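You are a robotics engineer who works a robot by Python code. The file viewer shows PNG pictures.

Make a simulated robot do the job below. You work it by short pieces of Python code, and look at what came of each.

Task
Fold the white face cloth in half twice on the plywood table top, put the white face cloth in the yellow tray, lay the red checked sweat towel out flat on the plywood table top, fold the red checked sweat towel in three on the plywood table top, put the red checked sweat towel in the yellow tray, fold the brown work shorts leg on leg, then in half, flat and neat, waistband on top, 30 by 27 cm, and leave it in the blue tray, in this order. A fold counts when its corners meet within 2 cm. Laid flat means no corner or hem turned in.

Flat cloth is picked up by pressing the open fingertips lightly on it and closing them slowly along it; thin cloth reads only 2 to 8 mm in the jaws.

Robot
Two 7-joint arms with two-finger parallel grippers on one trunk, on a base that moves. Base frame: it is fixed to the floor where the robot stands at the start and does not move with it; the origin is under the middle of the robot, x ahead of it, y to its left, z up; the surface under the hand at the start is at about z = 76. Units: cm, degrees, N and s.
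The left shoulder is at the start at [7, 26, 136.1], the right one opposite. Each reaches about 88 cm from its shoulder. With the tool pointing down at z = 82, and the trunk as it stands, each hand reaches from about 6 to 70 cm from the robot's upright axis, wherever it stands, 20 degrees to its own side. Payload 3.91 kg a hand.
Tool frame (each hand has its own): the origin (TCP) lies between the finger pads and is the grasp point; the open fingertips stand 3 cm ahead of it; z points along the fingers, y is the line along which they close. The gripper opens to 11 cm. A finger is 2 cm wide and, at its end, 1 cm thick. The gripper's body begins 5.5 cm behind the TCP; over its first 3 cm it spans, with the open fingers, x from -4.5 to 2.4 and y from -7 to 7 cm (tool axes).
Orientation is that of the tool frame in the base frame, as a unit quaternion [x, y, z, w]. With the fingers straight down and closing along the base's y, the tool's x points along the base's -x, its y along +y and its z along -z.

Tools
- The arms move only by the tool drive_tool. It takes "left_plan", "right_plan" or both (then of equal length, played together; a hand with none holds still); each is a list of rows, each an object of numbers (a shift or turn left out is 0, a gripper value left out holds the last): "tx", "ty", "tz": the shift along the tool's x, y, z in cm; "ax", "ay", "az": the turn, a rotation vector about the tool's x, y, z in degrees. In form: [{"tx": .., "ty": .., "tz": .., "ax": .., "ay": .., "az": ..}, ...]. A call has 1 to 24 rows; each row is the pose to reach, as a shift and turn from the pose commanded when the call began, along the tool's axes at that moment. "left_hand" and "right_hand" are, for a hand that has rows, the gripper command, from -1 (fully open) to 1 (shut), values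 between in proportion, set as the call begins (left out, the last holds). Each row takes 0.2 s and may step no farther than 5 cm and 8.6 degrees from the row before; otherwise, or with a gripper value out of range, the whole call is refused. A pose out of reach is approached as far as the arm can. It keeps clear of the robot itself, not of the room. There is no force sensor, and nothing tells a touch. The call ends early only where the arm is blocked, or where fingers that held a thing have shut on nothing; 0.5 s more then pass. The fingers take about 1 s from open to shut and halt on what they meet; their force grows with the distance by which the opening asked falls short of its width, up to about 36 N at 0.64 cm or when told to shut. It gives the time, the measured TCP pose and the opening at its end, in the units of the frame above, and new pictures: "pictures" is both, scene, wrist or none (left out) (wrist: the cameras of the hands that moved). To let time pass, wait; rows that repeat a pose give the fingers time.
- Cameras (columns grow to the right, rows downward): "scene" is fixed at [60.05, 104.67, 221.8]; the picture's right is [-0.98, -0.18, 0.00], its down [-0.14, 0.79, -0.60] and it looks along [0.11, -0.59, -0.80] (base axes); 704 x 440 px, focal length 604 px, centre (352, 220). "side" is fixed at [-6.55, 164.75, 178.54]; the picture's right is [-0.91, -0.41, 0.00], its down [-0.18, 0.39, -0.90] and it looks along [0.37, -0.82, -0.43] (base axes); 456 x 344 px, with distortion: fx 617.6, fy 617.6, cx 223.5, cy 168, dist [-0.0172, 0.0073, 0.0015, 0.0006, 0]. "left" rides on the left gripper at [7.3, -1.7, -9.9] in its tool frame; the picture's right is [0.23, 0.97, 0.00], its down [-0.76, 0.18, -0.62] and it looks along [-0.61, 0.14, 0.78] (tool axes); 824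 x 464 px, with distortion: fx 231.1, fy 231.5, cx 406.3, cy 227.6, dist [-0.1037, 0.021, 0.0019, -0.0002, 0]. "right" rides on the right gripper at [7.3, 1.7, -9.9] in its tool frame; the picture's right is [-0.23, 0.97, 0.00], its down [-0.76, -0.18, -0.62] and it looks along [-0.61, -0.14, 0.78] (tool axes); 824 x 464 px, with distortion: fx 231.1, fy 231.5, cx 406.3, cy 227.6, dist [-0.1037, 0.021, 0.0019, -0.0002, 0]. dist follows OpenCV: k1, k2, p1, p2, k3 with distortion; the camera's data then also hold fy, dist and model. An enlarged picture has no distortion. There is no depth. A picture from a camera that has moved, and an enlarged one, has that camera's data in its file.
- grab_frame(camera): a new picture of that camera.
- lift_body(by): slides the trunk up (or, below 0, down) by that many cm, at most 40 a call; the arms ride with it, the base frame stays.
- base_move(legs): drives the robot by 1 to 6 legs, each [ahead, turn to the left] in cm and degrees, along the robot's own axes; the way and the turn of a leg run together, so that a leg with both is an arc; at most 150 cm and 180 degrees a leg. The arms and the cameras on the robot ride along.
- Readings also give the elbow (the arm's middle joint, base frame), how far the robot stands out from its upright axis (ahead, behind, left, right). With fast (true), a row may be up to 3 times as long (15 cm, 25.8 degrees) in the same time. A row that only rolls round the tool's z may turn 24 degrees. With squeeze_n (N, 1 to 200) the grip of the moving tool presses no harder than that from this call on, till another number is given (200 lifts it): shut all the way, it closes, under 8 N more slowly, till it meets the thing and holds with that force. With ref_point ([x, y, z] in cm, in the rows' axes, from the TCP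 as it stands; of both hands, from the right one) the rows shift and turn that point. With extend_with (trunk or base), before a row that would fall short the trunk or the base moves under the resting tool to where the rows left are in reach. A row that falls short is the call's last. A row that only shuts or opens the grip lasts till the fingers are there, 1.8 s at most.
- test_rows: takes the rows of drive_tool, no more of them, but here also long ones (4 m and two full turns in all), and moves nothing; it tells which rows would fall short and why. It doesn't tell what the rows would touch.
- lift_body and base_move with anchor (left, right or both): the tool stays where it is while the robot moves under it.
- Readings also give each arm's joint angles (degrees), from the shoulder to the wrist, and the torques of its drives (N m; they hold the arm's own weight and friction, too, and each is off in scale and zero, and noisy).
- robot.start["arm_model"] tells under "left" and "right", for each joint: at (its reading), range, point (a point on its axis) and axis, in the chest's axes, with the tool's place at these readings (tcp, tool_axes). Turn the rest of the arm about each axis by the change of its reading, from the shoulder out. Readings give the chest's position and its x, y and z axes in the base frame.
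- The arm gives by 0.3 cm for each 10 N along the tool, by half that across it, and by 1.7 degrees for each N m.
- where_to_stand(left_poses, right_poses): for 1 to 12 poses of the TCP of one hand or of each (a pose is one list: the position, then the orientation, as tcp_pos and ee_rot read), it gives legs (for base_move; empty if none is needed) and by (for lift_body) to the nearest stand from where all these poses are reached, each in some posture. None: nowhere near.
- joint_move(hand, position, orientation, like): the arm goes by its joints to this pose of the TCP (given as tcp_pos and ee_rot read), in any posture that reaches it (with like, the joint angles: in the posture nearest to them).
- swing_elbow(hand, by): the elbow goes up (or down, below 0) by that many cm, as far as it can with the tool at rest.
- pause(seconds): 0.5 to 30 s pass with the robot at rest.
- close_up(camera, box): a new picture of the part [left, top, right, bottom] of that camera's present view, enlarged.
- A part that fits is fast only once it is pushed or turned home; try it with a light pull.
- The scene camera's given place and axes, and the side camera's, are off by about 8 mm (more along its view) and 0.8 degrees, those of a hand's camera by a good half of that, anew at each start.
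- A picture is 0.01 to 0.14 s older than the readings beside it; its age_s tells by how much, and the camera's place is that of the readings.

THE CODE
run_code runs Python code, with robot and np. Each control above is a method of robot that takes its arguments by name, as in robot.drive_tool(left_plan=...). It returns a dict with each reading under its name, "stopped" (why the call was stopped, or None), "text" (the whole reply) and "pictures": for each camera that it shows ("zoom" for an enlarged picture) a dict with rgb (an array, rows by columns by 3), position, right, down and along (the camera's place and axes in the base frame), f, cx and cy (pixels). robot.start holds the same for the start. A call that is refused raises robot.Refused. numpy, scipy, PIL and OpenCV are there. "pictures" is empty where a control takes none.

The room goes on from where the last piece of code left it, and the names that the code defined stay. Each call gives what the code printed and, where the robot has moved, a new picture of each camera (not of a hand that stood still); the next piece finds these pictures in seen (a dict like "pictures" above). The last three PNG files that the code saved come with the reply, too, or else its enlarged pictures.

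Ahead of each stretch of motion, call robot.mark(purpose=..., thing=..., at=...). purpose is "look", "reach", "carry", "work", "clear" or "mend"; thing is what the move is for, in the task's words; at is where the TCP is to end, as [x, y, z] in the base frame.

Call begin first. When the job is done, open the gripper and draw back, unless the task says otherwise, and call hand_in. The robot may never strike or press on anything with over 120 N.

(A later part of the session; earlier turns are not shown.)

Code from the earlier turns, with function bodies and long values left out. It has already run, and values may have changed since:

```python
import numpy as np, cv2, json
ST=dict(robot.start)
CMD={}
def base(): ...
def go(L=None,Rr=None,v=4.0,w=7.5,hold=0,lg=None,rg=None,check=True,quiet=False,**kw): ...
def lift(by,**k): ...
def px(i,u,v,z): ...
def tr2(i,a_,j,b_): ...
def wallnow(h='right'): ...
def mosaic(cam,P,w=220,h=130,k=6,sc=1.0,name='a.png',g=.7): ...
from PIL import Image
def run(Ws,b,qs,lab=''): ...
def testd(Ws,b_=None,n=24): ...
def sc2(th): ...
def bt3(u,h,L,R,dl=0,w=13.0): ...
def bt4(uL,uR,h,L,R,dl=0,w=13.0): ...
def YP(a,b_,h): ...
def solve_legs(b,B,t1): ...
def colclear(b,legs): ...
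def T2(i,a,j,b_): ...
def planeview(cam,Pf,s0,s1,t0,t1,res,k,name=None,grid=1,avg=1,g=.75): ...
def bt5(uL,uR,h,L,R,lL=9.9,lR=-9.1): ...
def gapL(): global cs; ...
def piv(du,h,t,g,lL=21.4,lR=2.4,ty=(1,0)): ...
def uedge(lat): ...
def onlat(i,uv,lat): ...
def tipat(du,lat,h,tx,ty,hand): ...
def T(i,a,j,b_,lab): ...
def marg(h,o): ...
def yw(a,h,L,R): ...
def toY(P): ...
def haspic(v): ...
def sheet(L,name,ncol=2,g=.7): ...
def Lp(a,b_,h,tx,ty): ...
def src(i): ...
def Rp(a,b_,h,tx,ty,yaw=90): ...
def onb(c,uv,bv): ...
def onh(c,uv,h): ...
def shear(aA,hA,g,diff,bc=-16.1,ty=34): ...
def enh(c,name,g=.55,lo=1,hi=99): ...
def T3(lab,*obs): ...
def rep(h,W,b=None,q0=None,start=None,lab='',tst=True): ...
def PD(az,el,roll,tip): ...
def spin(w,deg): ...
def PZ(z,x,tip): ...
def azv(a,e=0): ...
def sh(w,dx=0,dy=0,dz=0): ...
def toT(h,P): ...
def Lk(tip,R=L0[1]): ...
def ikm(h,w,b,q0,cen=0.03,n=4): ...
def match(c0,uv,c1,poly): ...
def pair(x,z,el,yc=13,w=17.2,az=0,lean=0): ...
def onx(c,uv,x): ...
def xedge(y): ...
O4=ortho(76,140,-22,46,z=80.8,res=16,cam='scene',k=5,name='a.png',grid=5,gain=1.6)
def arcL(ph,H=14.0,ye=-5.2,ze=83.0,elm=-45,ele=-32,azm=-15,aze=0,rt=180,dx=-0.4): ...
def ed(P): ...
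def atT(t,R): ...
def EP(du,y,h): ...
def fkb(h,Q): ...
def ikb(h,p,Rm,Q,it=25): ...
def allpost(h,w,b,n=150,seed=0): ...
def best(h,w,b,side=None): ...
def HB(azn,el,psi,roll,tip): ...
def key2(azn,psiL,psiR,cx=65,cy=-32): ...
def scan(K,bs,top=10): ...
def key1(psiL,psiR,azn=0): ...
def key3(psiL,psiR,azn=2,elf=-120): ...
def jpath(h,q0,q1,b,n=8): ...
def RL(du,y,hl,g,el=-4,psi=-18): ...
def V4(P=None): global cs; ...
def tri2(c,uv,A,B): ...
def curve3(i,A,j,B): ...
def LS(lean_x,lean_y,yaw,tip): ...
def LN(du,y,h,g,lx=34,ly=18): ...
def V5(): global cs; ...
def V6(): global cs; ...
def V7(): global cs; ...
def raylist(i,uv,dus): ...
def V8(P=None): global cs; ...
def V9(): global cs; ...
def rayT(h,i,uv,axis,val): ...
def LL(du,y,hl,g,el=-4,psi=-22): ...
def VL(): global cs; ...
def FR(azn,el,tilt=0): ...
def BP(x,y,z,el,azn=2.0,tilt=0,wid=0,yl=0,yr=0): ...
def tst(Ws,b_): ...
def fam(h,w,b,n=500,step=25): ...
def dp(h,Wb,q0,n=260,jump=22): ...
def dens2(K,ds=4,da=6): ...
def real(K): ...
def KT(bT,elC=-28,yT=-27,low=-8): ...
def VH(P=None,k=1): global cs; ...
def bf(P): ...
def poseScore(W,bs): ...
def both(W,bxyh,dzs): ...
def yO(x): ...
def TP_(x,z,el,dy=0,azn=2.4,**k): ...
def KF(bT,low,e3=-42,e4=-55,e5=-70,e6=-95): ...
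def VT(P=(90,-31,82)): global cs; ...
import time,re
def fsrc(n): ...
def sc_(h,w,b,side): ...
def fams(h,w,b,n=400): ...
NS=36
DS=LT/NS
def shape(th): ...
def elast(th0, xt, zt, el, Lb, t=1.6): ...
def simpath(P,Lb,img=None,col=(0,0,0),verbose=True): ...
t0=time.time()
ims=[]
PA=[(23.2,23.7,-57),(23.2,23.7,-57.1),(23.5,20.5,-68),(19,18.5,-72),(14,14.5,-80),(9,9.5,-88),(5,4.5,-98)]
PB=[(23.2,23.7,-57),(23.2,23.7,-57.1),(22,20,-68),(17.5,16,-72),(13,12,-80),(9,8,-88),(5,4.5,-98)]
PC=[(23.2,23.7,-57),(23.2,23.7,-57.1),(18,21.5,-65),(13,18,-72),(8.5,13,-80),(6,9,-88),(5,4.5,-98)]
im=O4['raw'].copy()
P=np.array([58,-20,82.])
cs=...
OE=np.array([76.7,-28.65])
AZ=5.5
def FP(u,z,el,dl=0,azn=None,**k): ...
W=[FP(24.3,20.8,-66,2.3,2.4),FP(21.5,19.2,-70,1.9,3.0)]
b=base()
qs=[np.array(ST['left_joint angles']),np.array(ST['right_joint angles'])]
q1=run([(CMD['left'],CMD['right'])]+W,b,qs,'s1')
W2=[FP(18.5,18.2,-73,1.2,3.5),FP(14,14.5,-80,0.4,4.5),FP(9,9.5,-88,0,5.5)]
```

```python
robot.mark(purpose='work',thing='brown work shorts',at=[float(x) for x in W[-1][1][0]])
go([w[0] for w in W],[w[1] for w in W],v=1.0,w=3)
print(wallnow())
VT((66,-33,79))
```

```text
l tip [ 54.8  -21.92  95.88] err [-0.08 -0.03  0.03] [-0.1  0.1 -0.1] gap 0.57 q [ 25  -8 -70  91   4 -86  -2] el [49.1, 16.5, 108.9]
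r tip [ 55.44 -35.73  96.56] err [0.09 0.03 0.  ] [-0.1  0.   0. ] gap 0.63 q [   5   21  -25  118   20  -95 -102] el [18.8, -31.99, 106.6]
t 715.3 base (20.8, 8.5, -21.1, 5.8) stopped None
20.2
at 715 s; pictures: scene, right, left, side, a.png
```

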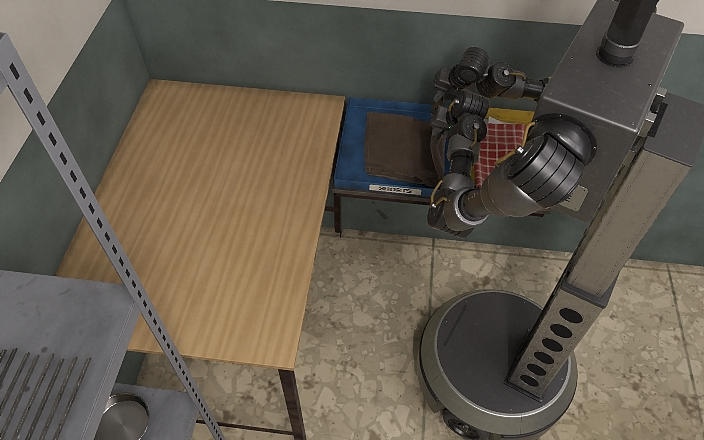

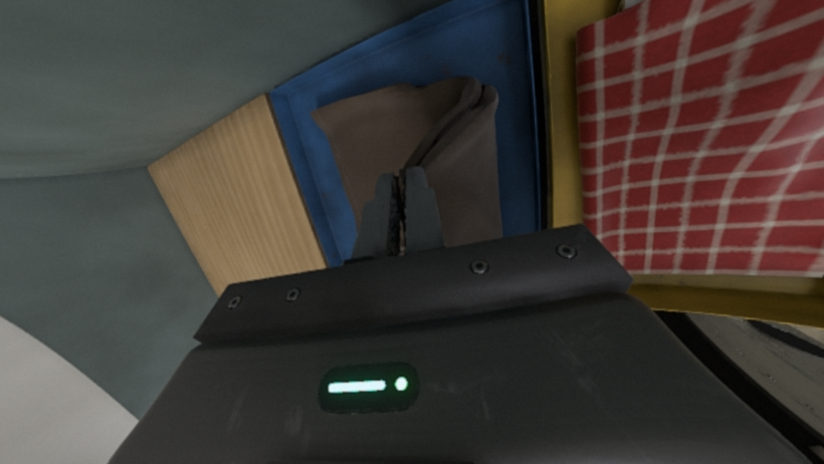

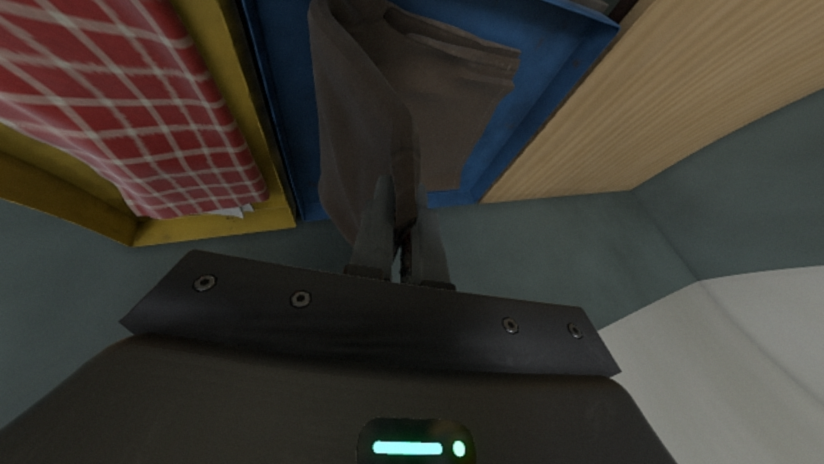

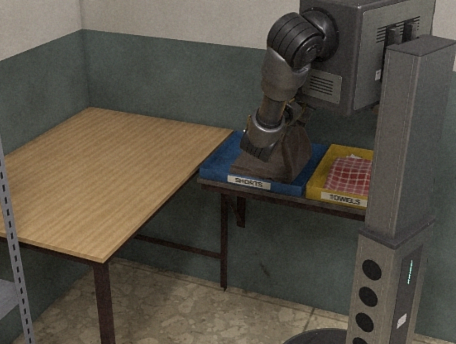

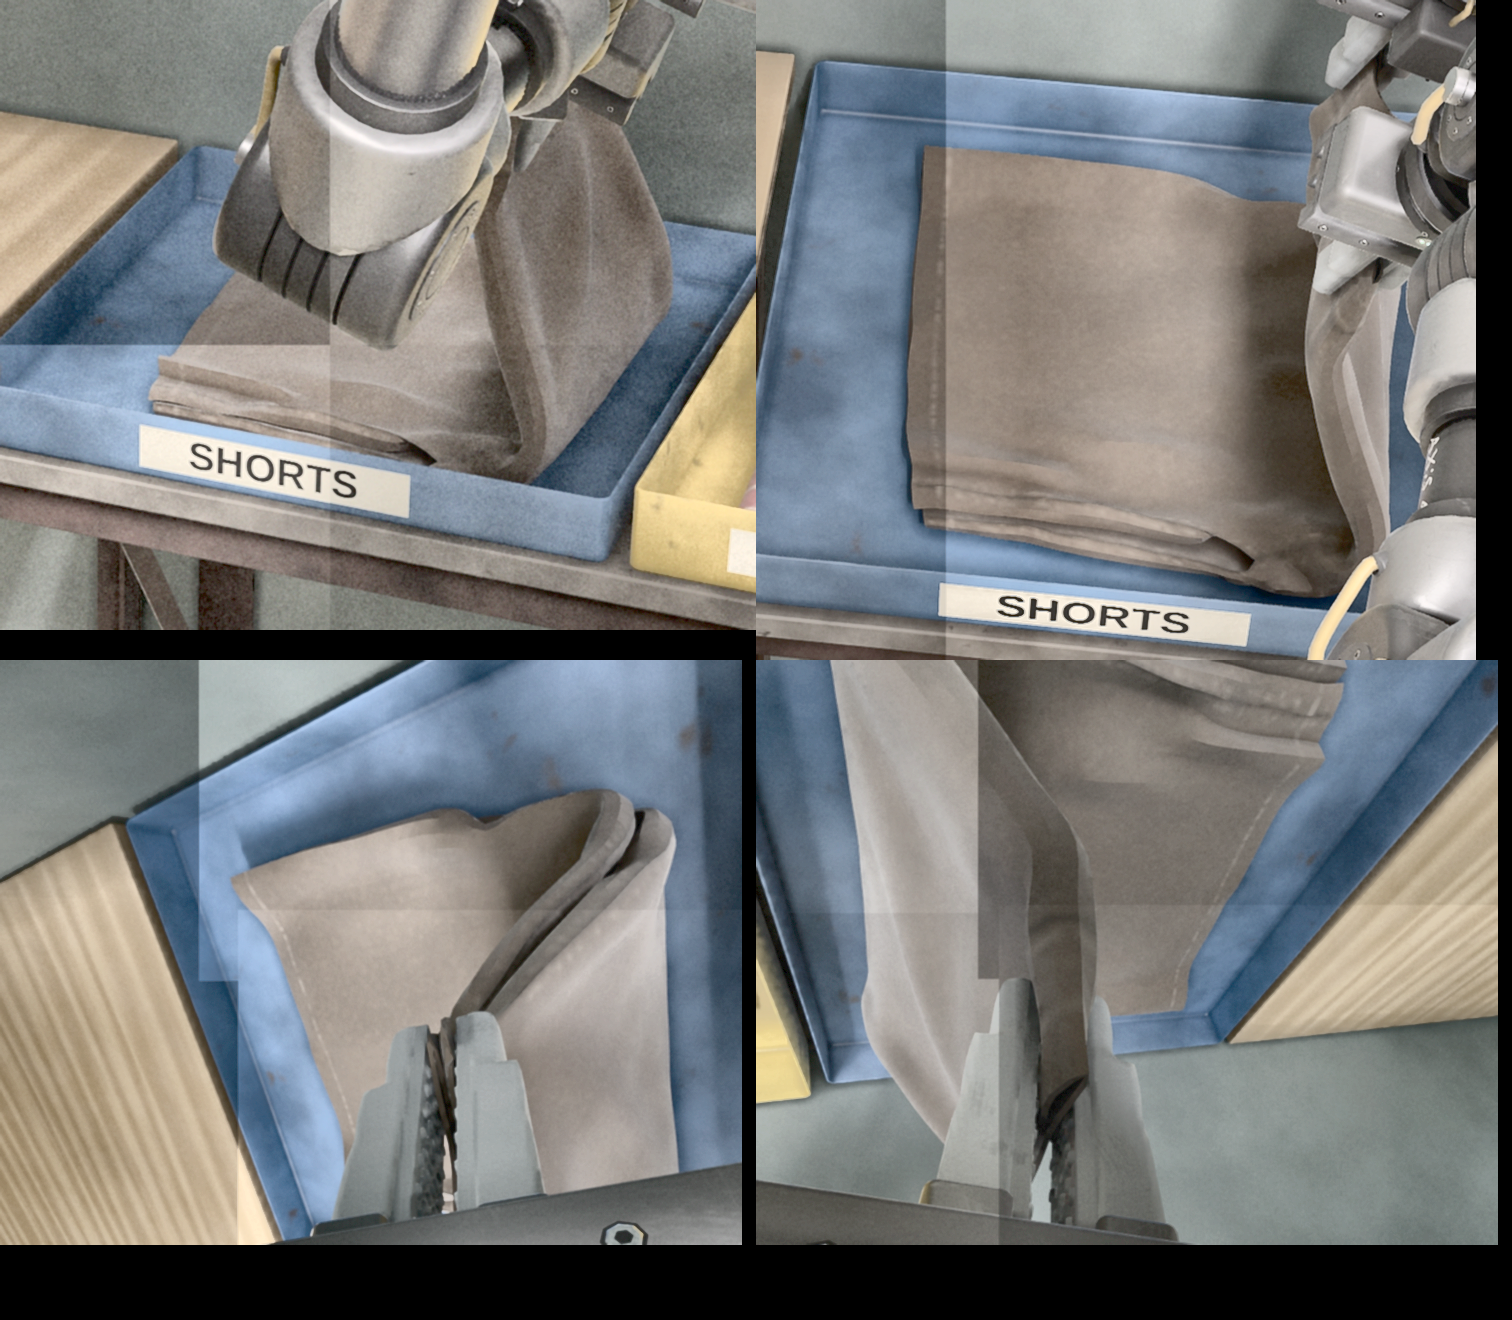

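```python
print('L outer',tr2(2,(232,880),1,(925,146)))
print('L inner',tr2(0,(149,400),1,(913,508)))
print('R inner',tr2(0,(152,413),1,(925,525)))
print('crotch',tr2(0,(437,463),1,(1254,562)))
print('notch',tr2(2,(482,827),1,(1250,200)))
for uv in [(1240,582),(1290,594),(1330,597)]: print('centre edge',px(1,*uv,77.0).round(1),px(1,*uv,77.6).round(1))
print('outer bend',px(2,675,840,79).round(1),px(2,675,840,81).round(1),px(2,660,812,79).round(1))
cs_old=cs
P=np.array([54,-18,79.])
cs=[mosaic('side',P,w=50,h=50,k=6,sc=2.2,name=None),mosaic('scene',P,w=50,h=50,k=6,sc=2.2,name=None),mosaic('left',np.array([60,-20,77.]),w=300,h=150,k=3,sc=.8,name=None)]
for c in cs: c['rgb']=enh(c,None,g=.6)
sheet(cs,'b.png',g=.8); print([c['off'] for c in cs])
```

```text
L outer (array([ 78.37, -45.34,  78.98]), 0.08)
L inner (array([ 75.14, -19.93,  77.28]), 0.01)
R inner (array([ 74.42, -18.96,  77.07]), 0.08)
crotch (array([ 56.96, -18.96,  77.65]), 0.01)
notch (array([ 59.81, -44.05,  79.25]), 0.05)
centre edge [ 57.5 -18.   77. ] [ 57.5 -17.5  77.6]
centre edge [ 54.9 -17.7  77. ] [ 54.9 -17.2  77.6]
centre edge [ 52.8 -17.8  77. ] [ 52.8 -17.3  77.6]
outer bend [ 50.5 -41.3  79. ] [ 50.4 -41.1  81. ] [ 51.1 -42.6  79. ]
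[(0, 0), (720, 0), (0, 660)]
at 715 s; pictures: b.png
```

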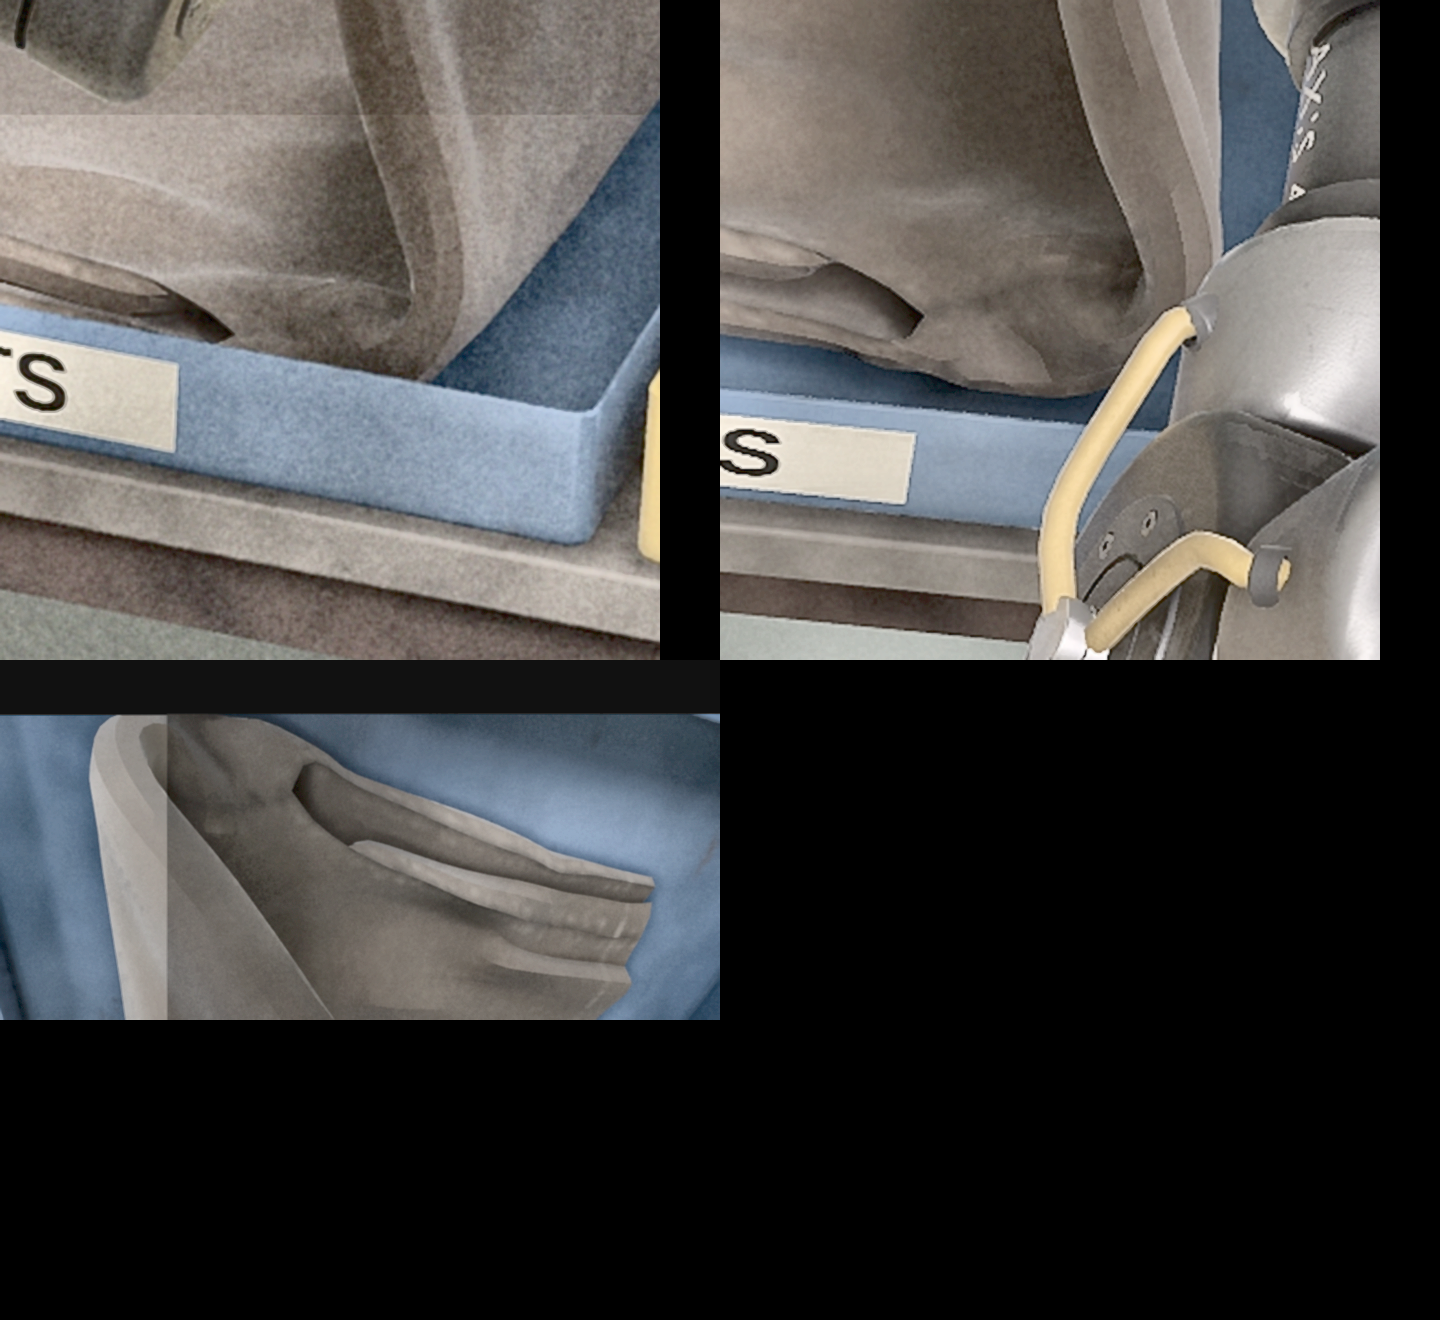

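```python
OE=np.array([76.87,-27.97]); AZ=4.5
b=base(); qs=[np.array(ST['left_joint angles']),np.array(ST['right_joint angles'])]; cur=(CMD['left'],CMD['right'])
print(FP(21.7,19.2,-70,0.85,3.0)[0][0]-cur[0][0])
A_=[FP(18.5,18.2,-73,0.5,3.5),FP(14,14.5,-80,0.1,4.2),FP(12,12.5,-84)]
for eF in(-98,-106):
  for bl in [b[:3]+(-4,),b[:3]+(-8,),b[:3]+(-11,),(26.3,6.,-28.1,5.8),(26.3,6.1,-25.1,2),(24.5,6.9,-25.1,-4),(29,5,-28,5.8)]:
    K=[(cur,b)]+[(w,b) for w in A_]+[(A_[-1],bl),(FP(9,9.5,-90),bl),(FP(5,4.5,eF),bl),(FP(2,5.5,eF),bl)]
    Dn=dens2(K,4,6); r=[dp(h,[(d[0][i],d[1]) for d in Dn],qs[i],n=150,jump=28)[:2] for i,h in enumerate(('left','right'))]
    D2=dens2(K,3.5,8); print(eF,bl,r,len(D2),real(D2[:24])[:230])
```

```text
[ 0.05 -0.01  0.  ]
-98 (20.8, 8.5, -21.1, -4) [(7, 12), (6, 12)] 13 every row is in reach
-98 (20.8, 8.5, -21.1, -8) [(7, 13), (-99, 7)] 14 every row is in reach
-98 (20.8, 8.5, -21.1, -11) [(7, 14), (-99, 8)] 15 right hand would fall short: row 10, 11, 12 (row 10: joint 6 at its end (1 is at the shoulder); short by 3.0 cm and 0.0 degrees; another posture of the arm reaches the last pose; with extend_with the robot looks for a place from w
-98 (26.3, 6.0, -28.1, 5.8) [(7, 11), (-99, 10)] 13 right hand would fall short: row 13 (row 13: the arm is stretched; short by 0.9 cm and 0.0 degrees; the last pose is in reach with the trunk moved by -15.0 cm; with extend_with the robot looks for a place from which the rows are i
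-98 (26.3, 6.1, -25.1, 2) [(7, 11), (12, 11)] 13 every row is in reach
-98 (24.5, 6.9, -25.1, -4) [(7, 12), (4, 12)] 14 every row is in reach
-98 (29, 5, -28, 5.8) [(7, 12), (17, 12)] 13 every row is in reach
-106 (20.8, 8.5, -21.1, -4) [(7, 13), (-99, 12)] 14 right hand would fall short: row 14 (row 14: the arm is stretched; short by 1.0 cm and 0.0 degrees; the last pose is in reach with the trunk moved by -5.0 cm; with extend_with the robot looks for a place from which the rows are in
-106 (20.8, 8.5, -21.1, -8) [(7, 14), (-99, 7)] 15 every row is in reach
-106 (20.8, 8.5, -21.1, -11) [(7, 15), (-99, 8)] 16 right hand would fall short: row 10, 11, 12, 13 (row 10: joint 6 at its end (1 is at the shoulder); short by 3.0 cm and 0.0 degrees; another posture of the arm reaches the last pose; with extend_with the robot looks for a place fr
-106 (26.3, 6.0, -28.1, 5.8) [(7, 12), (-99, 10)] 14 right hand would fall short: row 13, 14 (row 13: the arm is stretched; short by 0.9 cm and 2.0 degrees; the last pose is in reach with the trunk moved by -20.0 cm; with extend_with the robot looks for a place from which the rows a
-106 (26.3, 6.1, -25.1, 2) [(7, 12), (8, 12)] 14 every row is in reach
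-106 (24.5, 6.9, -25.1, -4) [(7, 13), (4, 13)] 15 every row is in reach
-106 (29, 5, -28, 5.8) [(7, 13), (-99, 12)] 14 right hand would fall short: row 14 (row 14: the arm is stretched; short by 1.5 cm and 0.0 degrees; the last pose is in reach with the trunk moved by -15.0 cm; with extend_with the robot looks for a place from which the rows are i
at 715 s; pictures: scene, side
```

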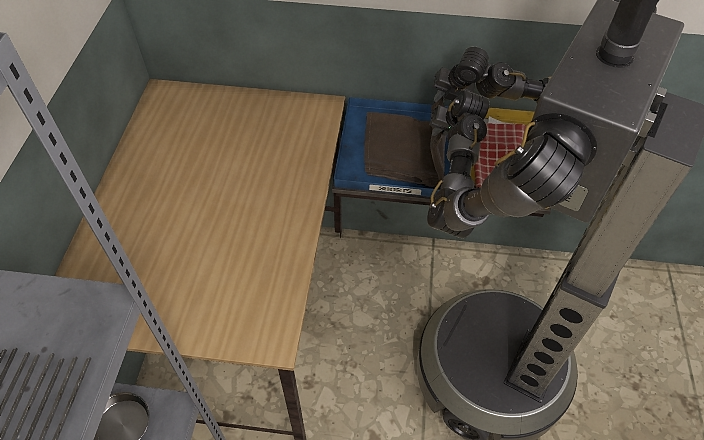

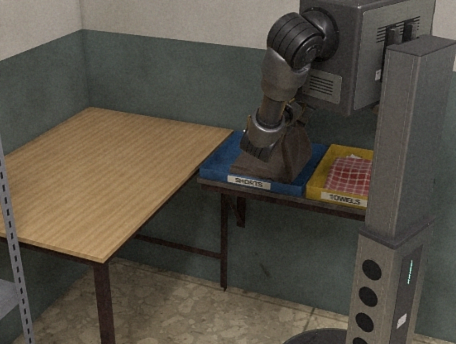

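```python
W=[FP(18.5,18.2,-73,0.5,3.5),FP(14,14.3,-80,0.1,4.2),FP(12,12.3,-83)]
robot.mark(purpose='work',thing='brown work shorts',at=[float(x) for x in W[-1][1][0]])
go([w[0] for w in W],[w[1] for w in W],v=1.0,w=3)
print(wallnow())
VT((66,-33,79))
```

```text
l tip [ 64.3  -21.98  88.9 ] err [-0.12  0.02 -0.02] [-0.2  0.   0. ] gap 0.57 q [ 30 -10 -45  66 -37 -66  19] el [52.5, 14.7, 111.2]
r tip [ 65.49 -35.78  89.66] err [ 0.09  0.05 -0.02] [ 0. -0. -0.] gap 0.63 q [  22   10  -28   83   14  -92 -104] el [31.5, -29.0, 108.2]
t 719.1 base (20.8, 8.5, -21.1, 5.9) stopped None
19.6
at 720 s; pictures: scene, right, left, side, a.png
```

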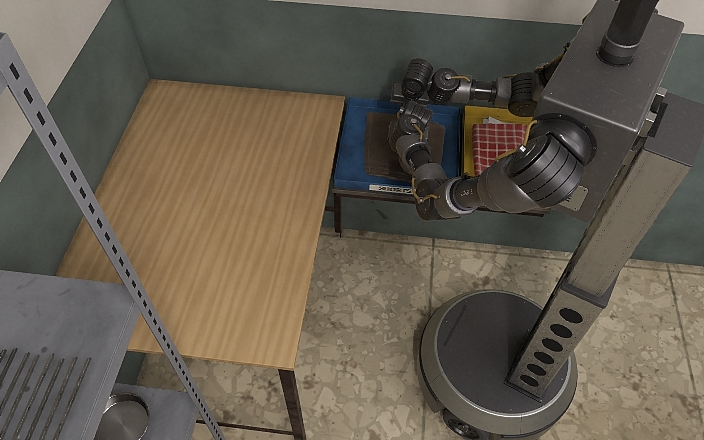

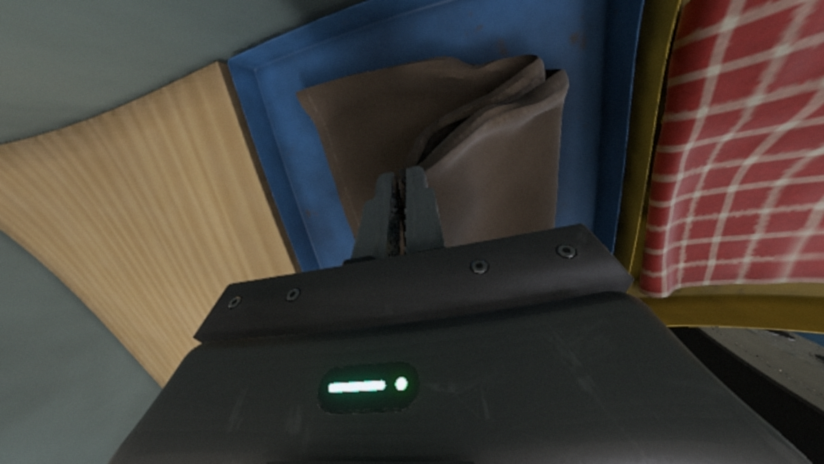

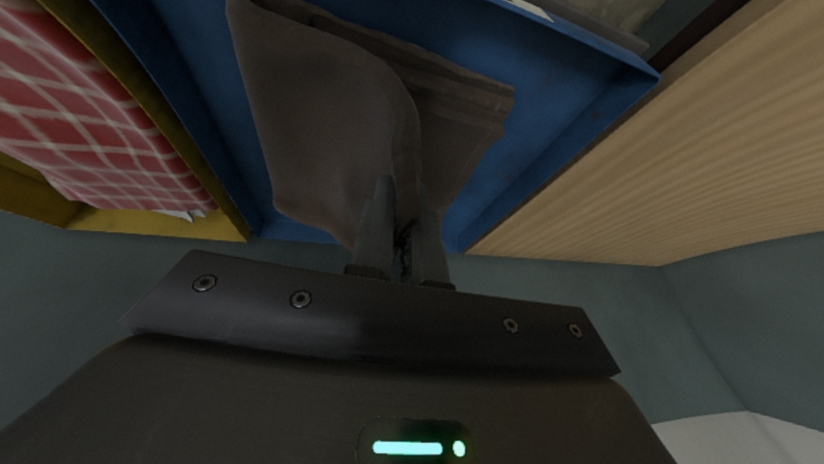

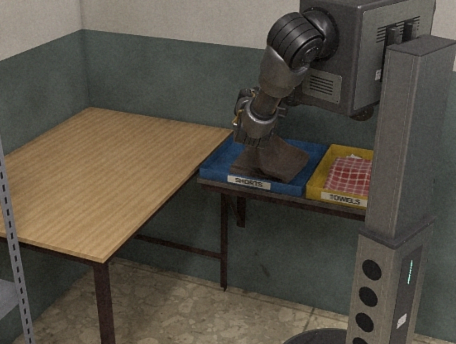

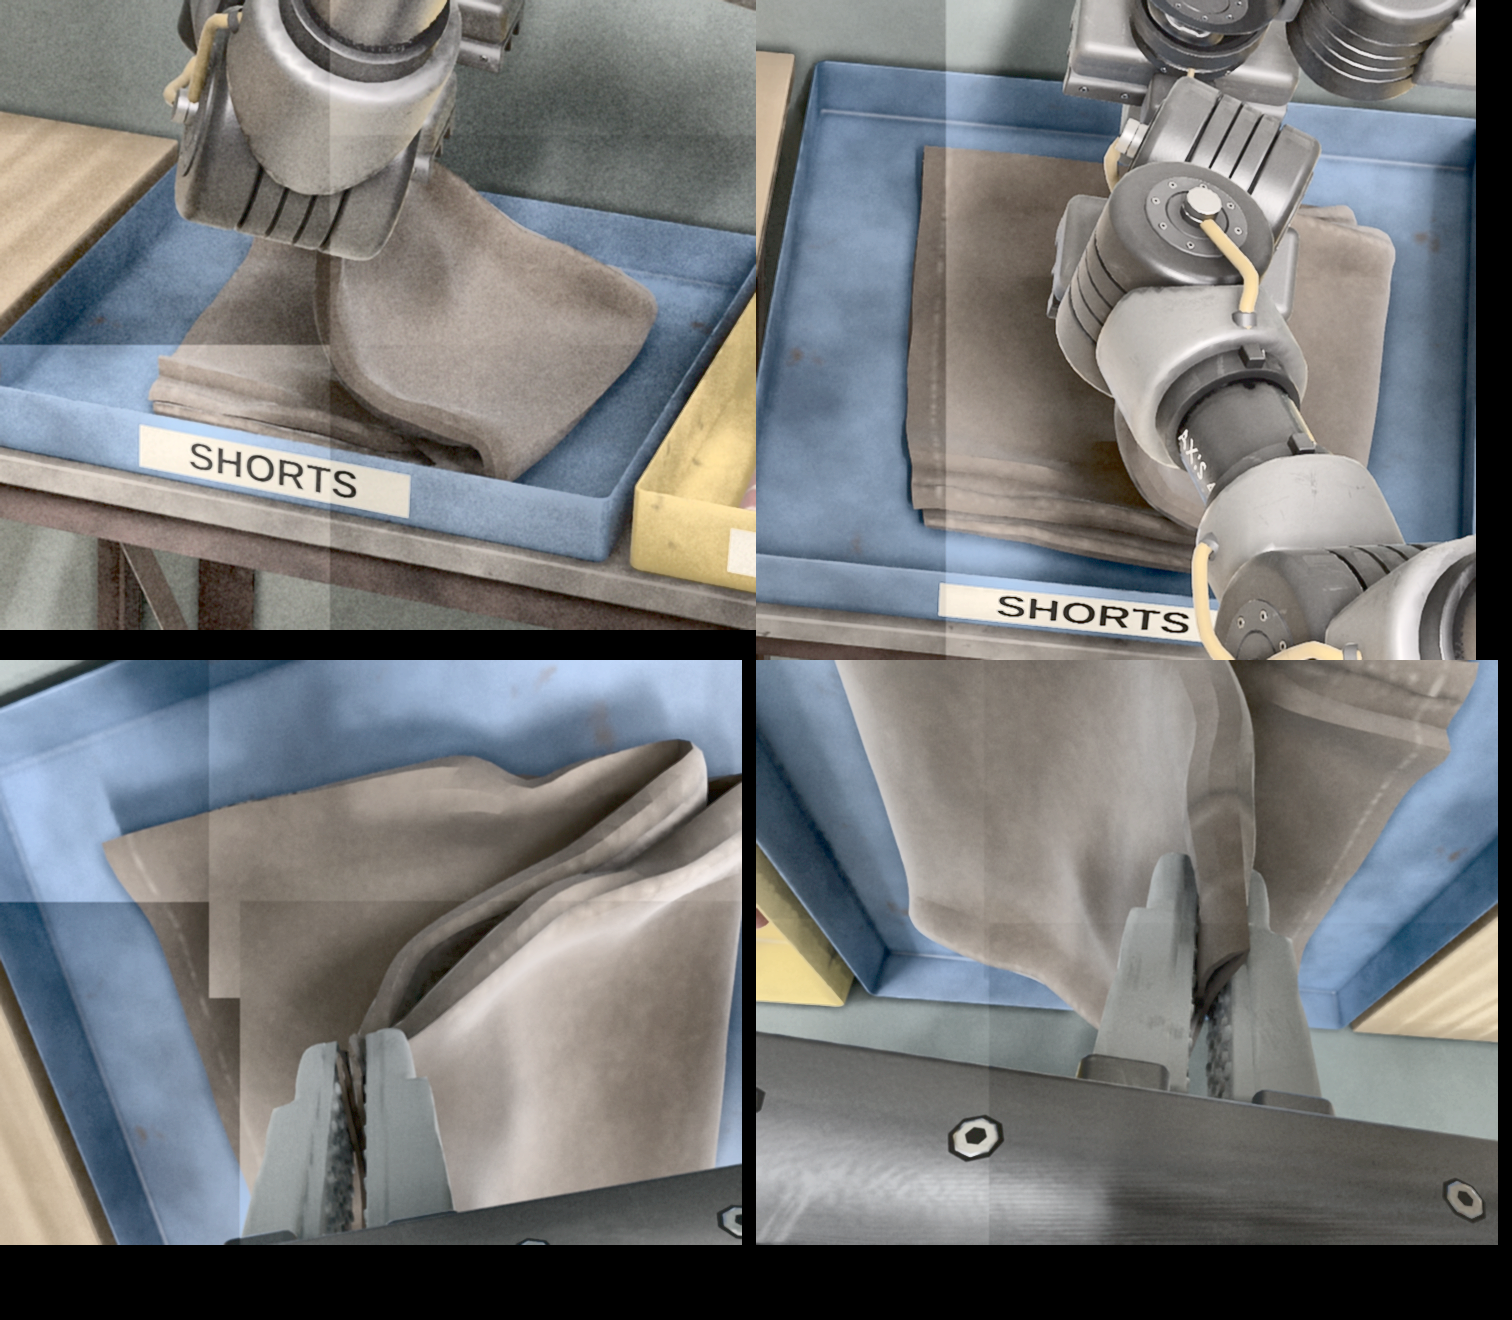

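```python
cs=[mosaic('side',np.array([57,-28,81.]),w=85,h=70,k=6,sc=1.45,name=None),mosaic('scene',np.array([55,-35,80.]),w=60,h=60,k=6,sc=1.7,name=None),mosaic('right',np.array([57,-40,80.]),w=210,h=170,k=4,sc=.88,name=None),mosaic('left',np.array([58,-21,80.]),w=300,h=240,k=3,sc=.82,name=None)]
for c in cs: c['rgb']=enh(c,None,g=.6)
sheet(cs,'b.png',g=.8); print([c['off'] for c in cs]); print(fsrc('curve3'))
```

```text
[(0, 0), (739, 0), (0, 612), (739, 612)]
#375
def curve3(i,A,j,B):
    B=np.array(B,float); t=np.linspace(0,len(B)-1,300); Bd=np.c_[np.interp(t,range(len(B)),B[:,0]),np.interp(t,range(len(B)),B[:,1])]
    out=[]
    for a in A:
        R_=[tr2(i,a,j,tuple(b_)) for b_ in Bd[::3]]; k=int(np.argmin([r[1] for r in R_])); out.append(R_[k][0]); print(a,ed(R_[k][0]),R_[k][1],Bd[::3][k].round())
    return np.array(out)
at 720 s; pictures: b.png
```

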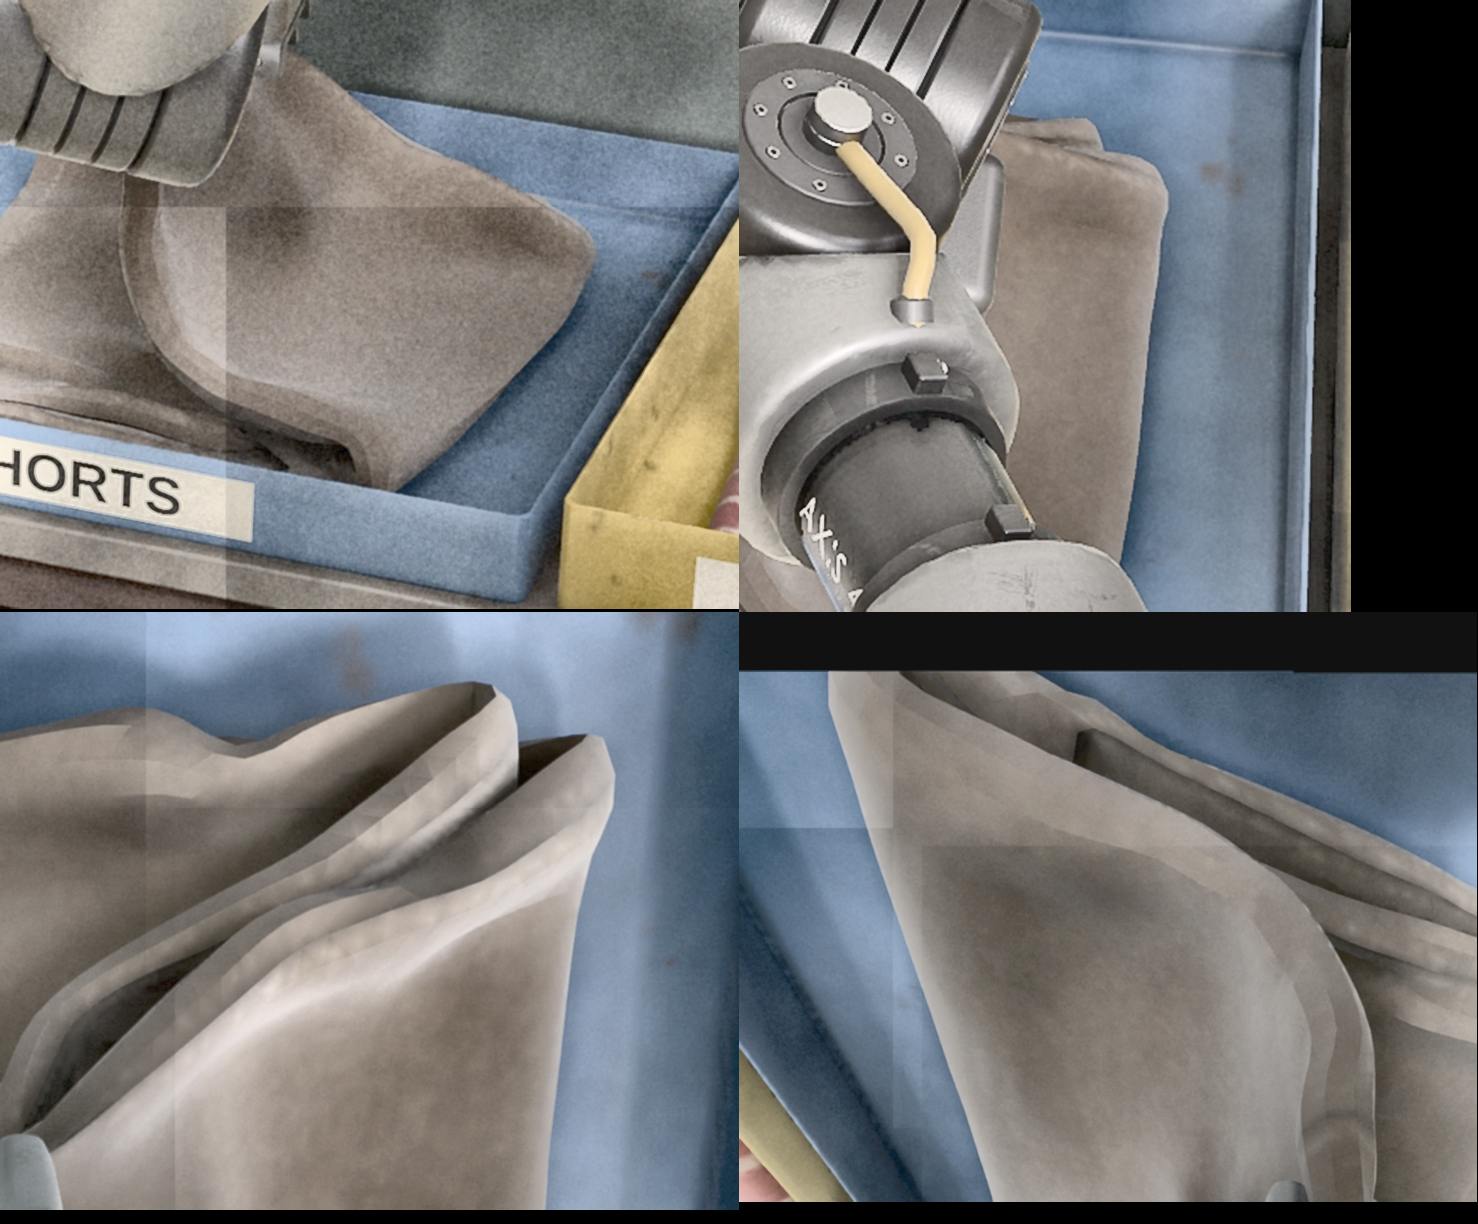

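```python
print('outer fold, outer leg',tr2(2,(614,778),1,(1166,195)),tr2(2,(614,778),0,(596,250)))
print('outer fold, inner leg',tr2(2,(495,688),1,(1090,121)))
def cv3(i,A,j,B):
    B=np.array(B,float); t=np.linspace(0,len(B)-1,120); Bd=np.c_[np.interp(t,range(len(B)),B[:,0]),np.interp(t,range(len(B)),B[:,1])]
    for a in A:
        R_=[tr2(i,a,j,tuple(b_)) for b_ in Bd]; k=int(np.argmin([r[1] for r in R_])); print(a,R_[k][0].round(1),R_[k][1])
print('centre edge'); cv3(3,[(1360,1100),(1335,990),(1270,895),(1180,830),(1050,765),(930,705),(880,685)],0,[(140,190),(140,280),(165,350),(220,400),(300,425),(350,432),(368,450),(372,485)])
for uv in[(1160,260),(1145,380),(1135,470),(1122,555)]: print('apex',px(1,*uv,78.2).round(1))
for uv in[(829,700),(870,850),(930,1020),(990,1195)]: print('apex L',px(3,*uv,78.5).round(1))
```

```text
outer fold, outer leg (array([ 51.48, -41.96,  78.71]), 0.0) (array([ 51.43, -41.99,  78.67]), 0.03)
outer fold, inner leg (array([ 54.31, -44.09,  79.49]), 0.07)
centre edge
(1360, 1100) [ 63.7 -18.1  89.1] 0.11
(1335, 990) [ 63.4 -17.9  86.1] 0.01
(1270, 895) [ 62.1 -18.7  81.5] 0.01
(1180, 830) [ 59.8 -18.6  80.2] 0.01
(1050, 765) [ 56.9 -18.2  80. ] 0.02
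(930, 705) [ 54.7 -17.8  80.3] 0.02
(880, 685) [ 53.6 -17.9  79.8] 0.0
apex [ 51.4 -39.5  78.2]
apex [ 51.5 -34.1  78.2]
apex [ 51.5 -30.1  78.2]
apex [ 51.6 -26.4  78.2]
apex L [ 51.8 -19.   78.5]
apex L [ 51.6 -22.1  78.5]
apex L [ 51.6 -27.4  78.5]
apex L [ 51.6 -37.1  78.5]
at 720 s; pictures: none, as the robot has not moved
```

```python
W=[FP(10,11.9,-86),FP(8,9.6,-90)]
b=base(); bl=b[:3]+(-4.6,); cur=(CMD['left'],CMD['right'])
K=[(cur,b),(W[0],b),(W[0],bl),(W[1],bl),(FP(5.4,5.5,-100),bl),(FP(2.4,6.5,-98),bl)]
t=real(dens2(K,2.5,6)[:24]); print(t[:300])
assert 'short' not in t
robot.mark(purpose='work',thing='brown work shorts',at=[float(x) for x in W[-1][1][0]])
go([W[0][0]],[W[0][1]],v=0.8,w=3,quiet=True)
lift(-10.5,anchor='both')
go([W[1][0]],[W[1][1]],v=0.8,w=3)
print(wallnow())
VT((68,-31,79))
```

```text
every row is in reach
l tip [ 66.25 -21.88  88.61] err [0. 0. 0.] [0. 0. 0.] gap 0.57 q [ 32 -12 -35  64 -46 -68  20] el [53.3, 13.4, 109.6]
r tip [ 67.49 -35.64  89.34] err [0. 0. 0.] [0. 0. 0.] gap 0.63 q [  27    8  -29   80   15  -96 -106] el [34.7, -29.1, 107.0]
t 722.0 base (20.7, 8.5, -21.1, 3.2) stopped None
l tip [ 68.42 -21.68  86.15] err [ 0.07  0.   -0.07] [-0.2 -0.  -0. ] gap 0.57 q [ 36 -12 -32  52 -45 -61  15] el [55.0, 12.7, 111.1]
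r tip [ 69.42 -35.49  86.95] err [-0.01  0.03 -0.03] [-0.1  0.1 -0.1] gap 0.63 q [  32    5  -30   67   14  -93 -105] el [38.0, -27.8, 108.6]
t 723.5 base (20.8, 8.5, -21.1, 3.2) stopped None
19.9
at 724 s; pictures: scene, right, left, side, a.png
```

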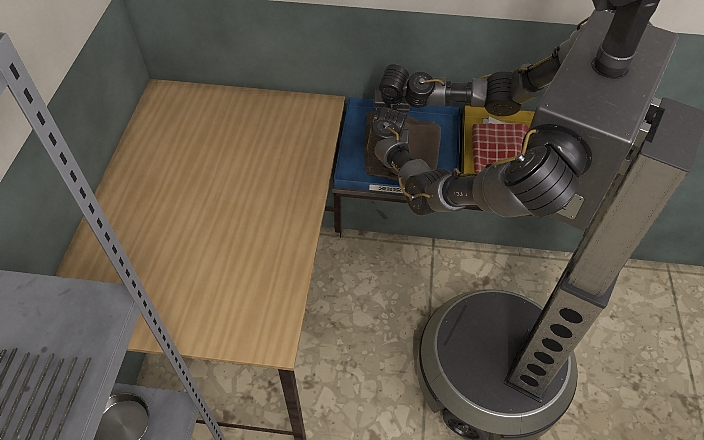

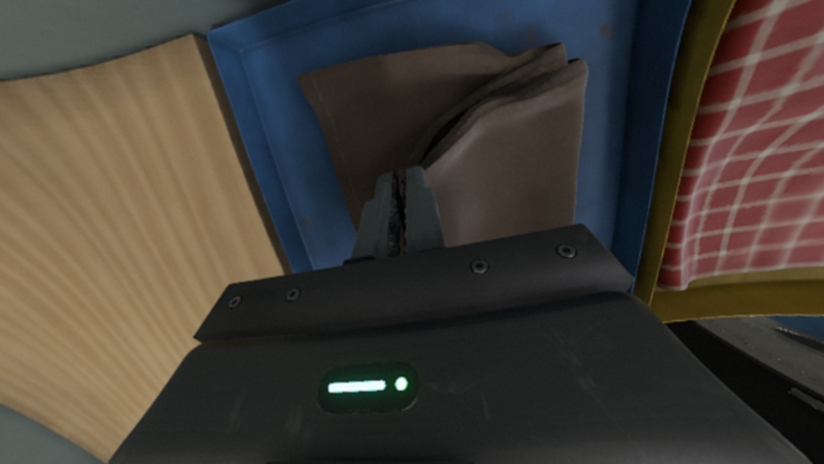

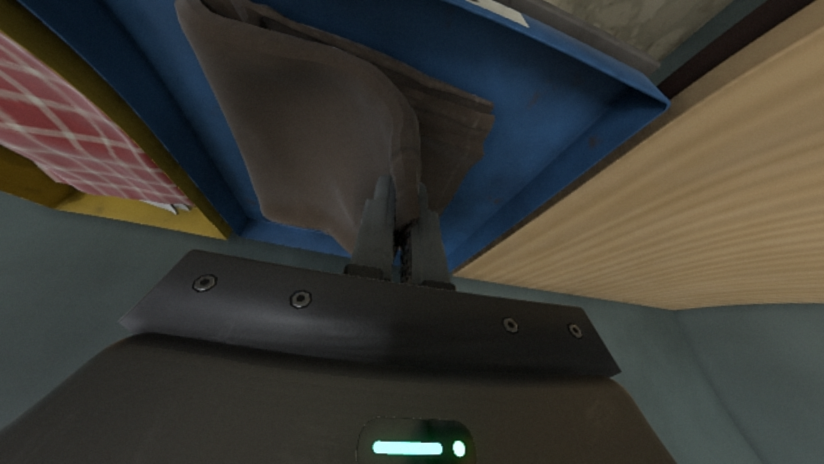

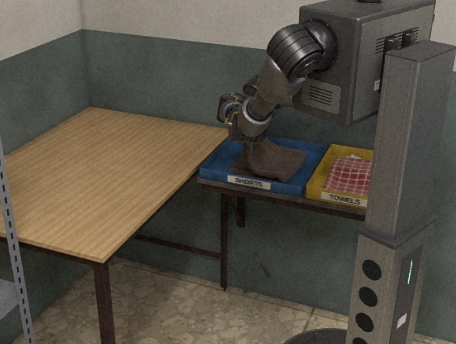

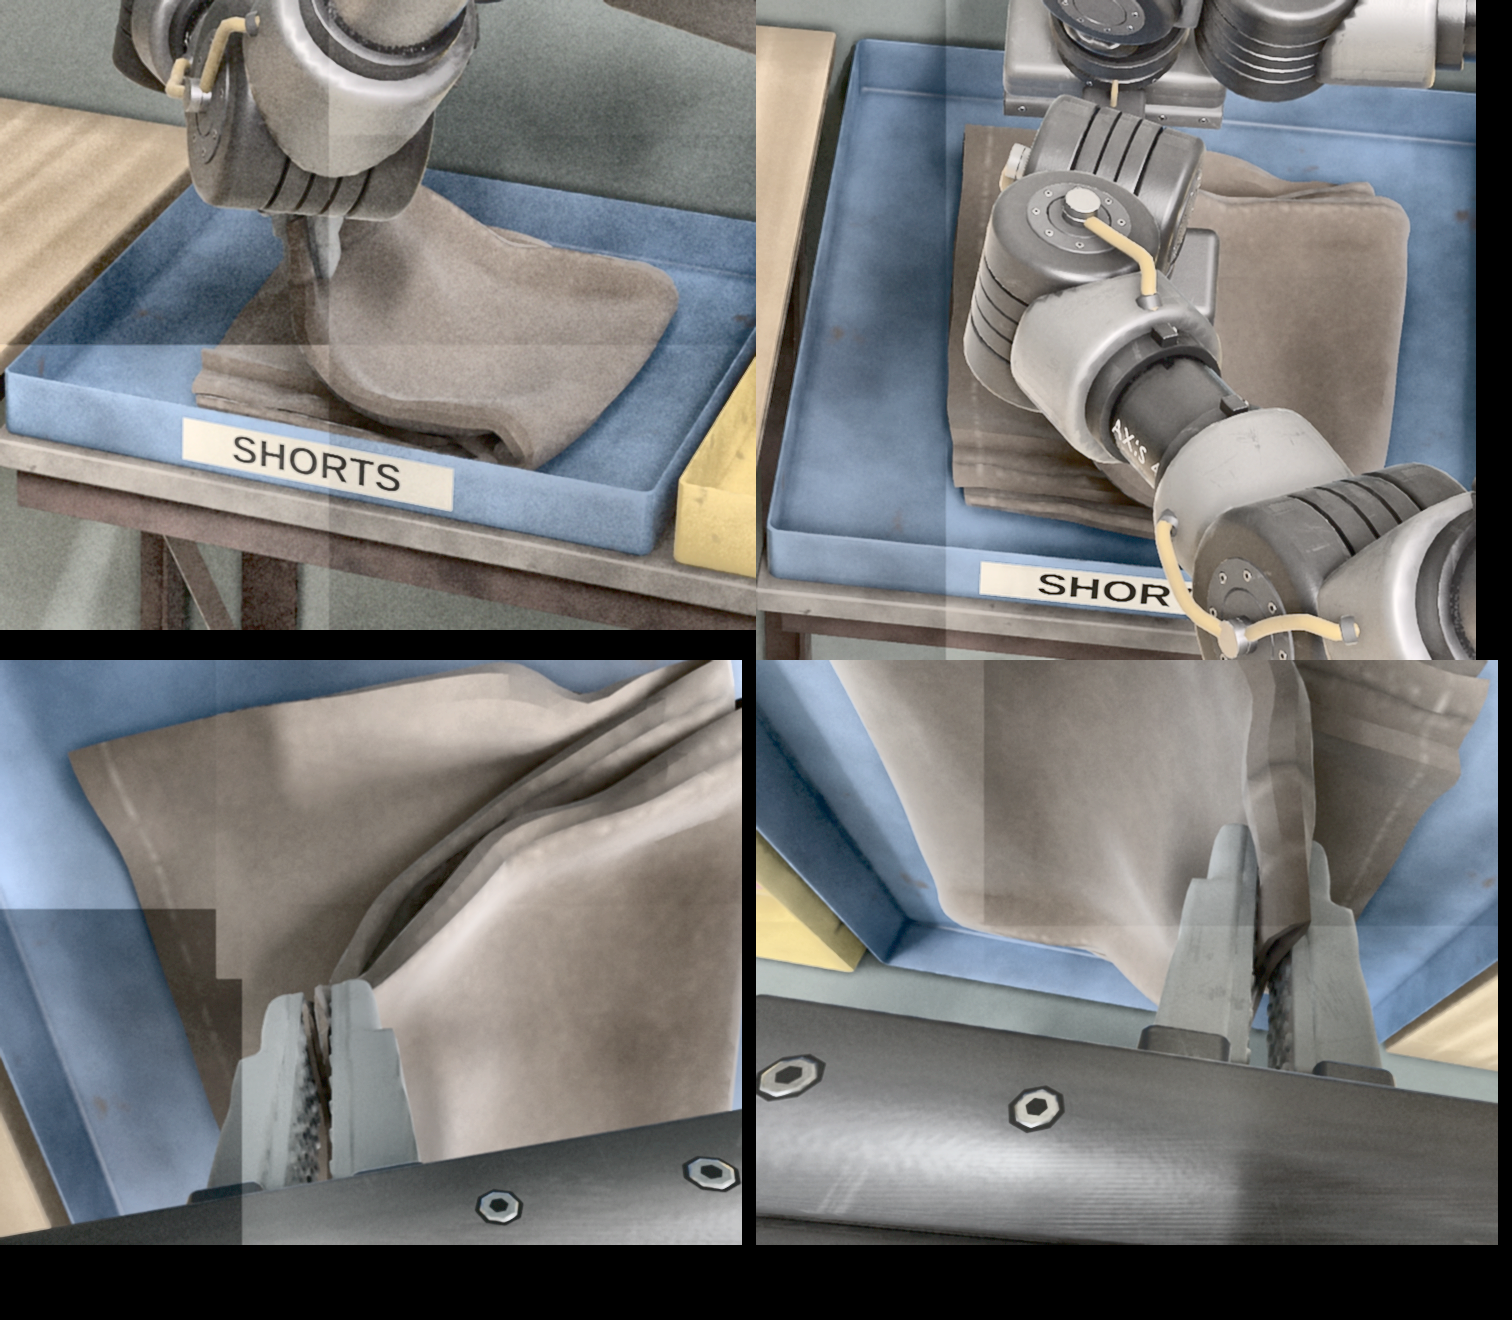

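```python
print('L outer',tr2(2,(69,753),1,(965,126)))
print('L inner',tr2(0,(191,391),1,(953,486)))
print('R inner',tr2(0,(195,404),1,(965,503)))
for uv in[(1409,225),(1404,290),(1395,360),(1388,440)]: print('apex',px(1,*uv,78.2).round(1))
cs=[mosaic('side',np.array([62,-20,81.]),w=75,h=60,k=6,sc=1.65,name=None),mosaic('left',np.array([63,-21,81.]),w=360,h=280,k=3,sc=.69,name=None),mosaic('right',np.array([62,-40,81.]),w=300,h=230,k=3,sc=.82,name=None)]
for c in cs: c['rgb']=enh(c,None,g=.6)
sheet(cs,'b.png',g=.8); print([c['off'] for c in cs])
b=base(); cur=(CMD['left'],CMD['right'])
for tr in (b[3],0,-4,-7):
    bl=b[:3]+(tr,)
    K=[(cur,b),(cur,bl),(FP(5.4,5.5,-98),bl),(FP(2.4,6.5,-94),bl)]
    print(tr,real(dens2(K,1.5,4)[:24])[:260])
```

```text
L outer (array([ 78.47, -45.54,  78.7 ]), 0.02)
L inner (array([ 75.16, -19.76,  77.49]), 0.02)
R inner (array([ 74.43, -18.84,  77.25]), 0.05)
apex [ 52.9 -42.6  78.2]
apex [ 52.8 -37.5  78.2]
apex [ 52.8 -32.2  78.2]
apex [ 52.8 -26.3  78.2]
[(0, 0), (745, 0), (0, 594)]
3.2 every row is in reach
0 every row is in reach
-4 every row is in reach
-7 every row is in reach
at 724 s; pictures: scene, side, b.png
```

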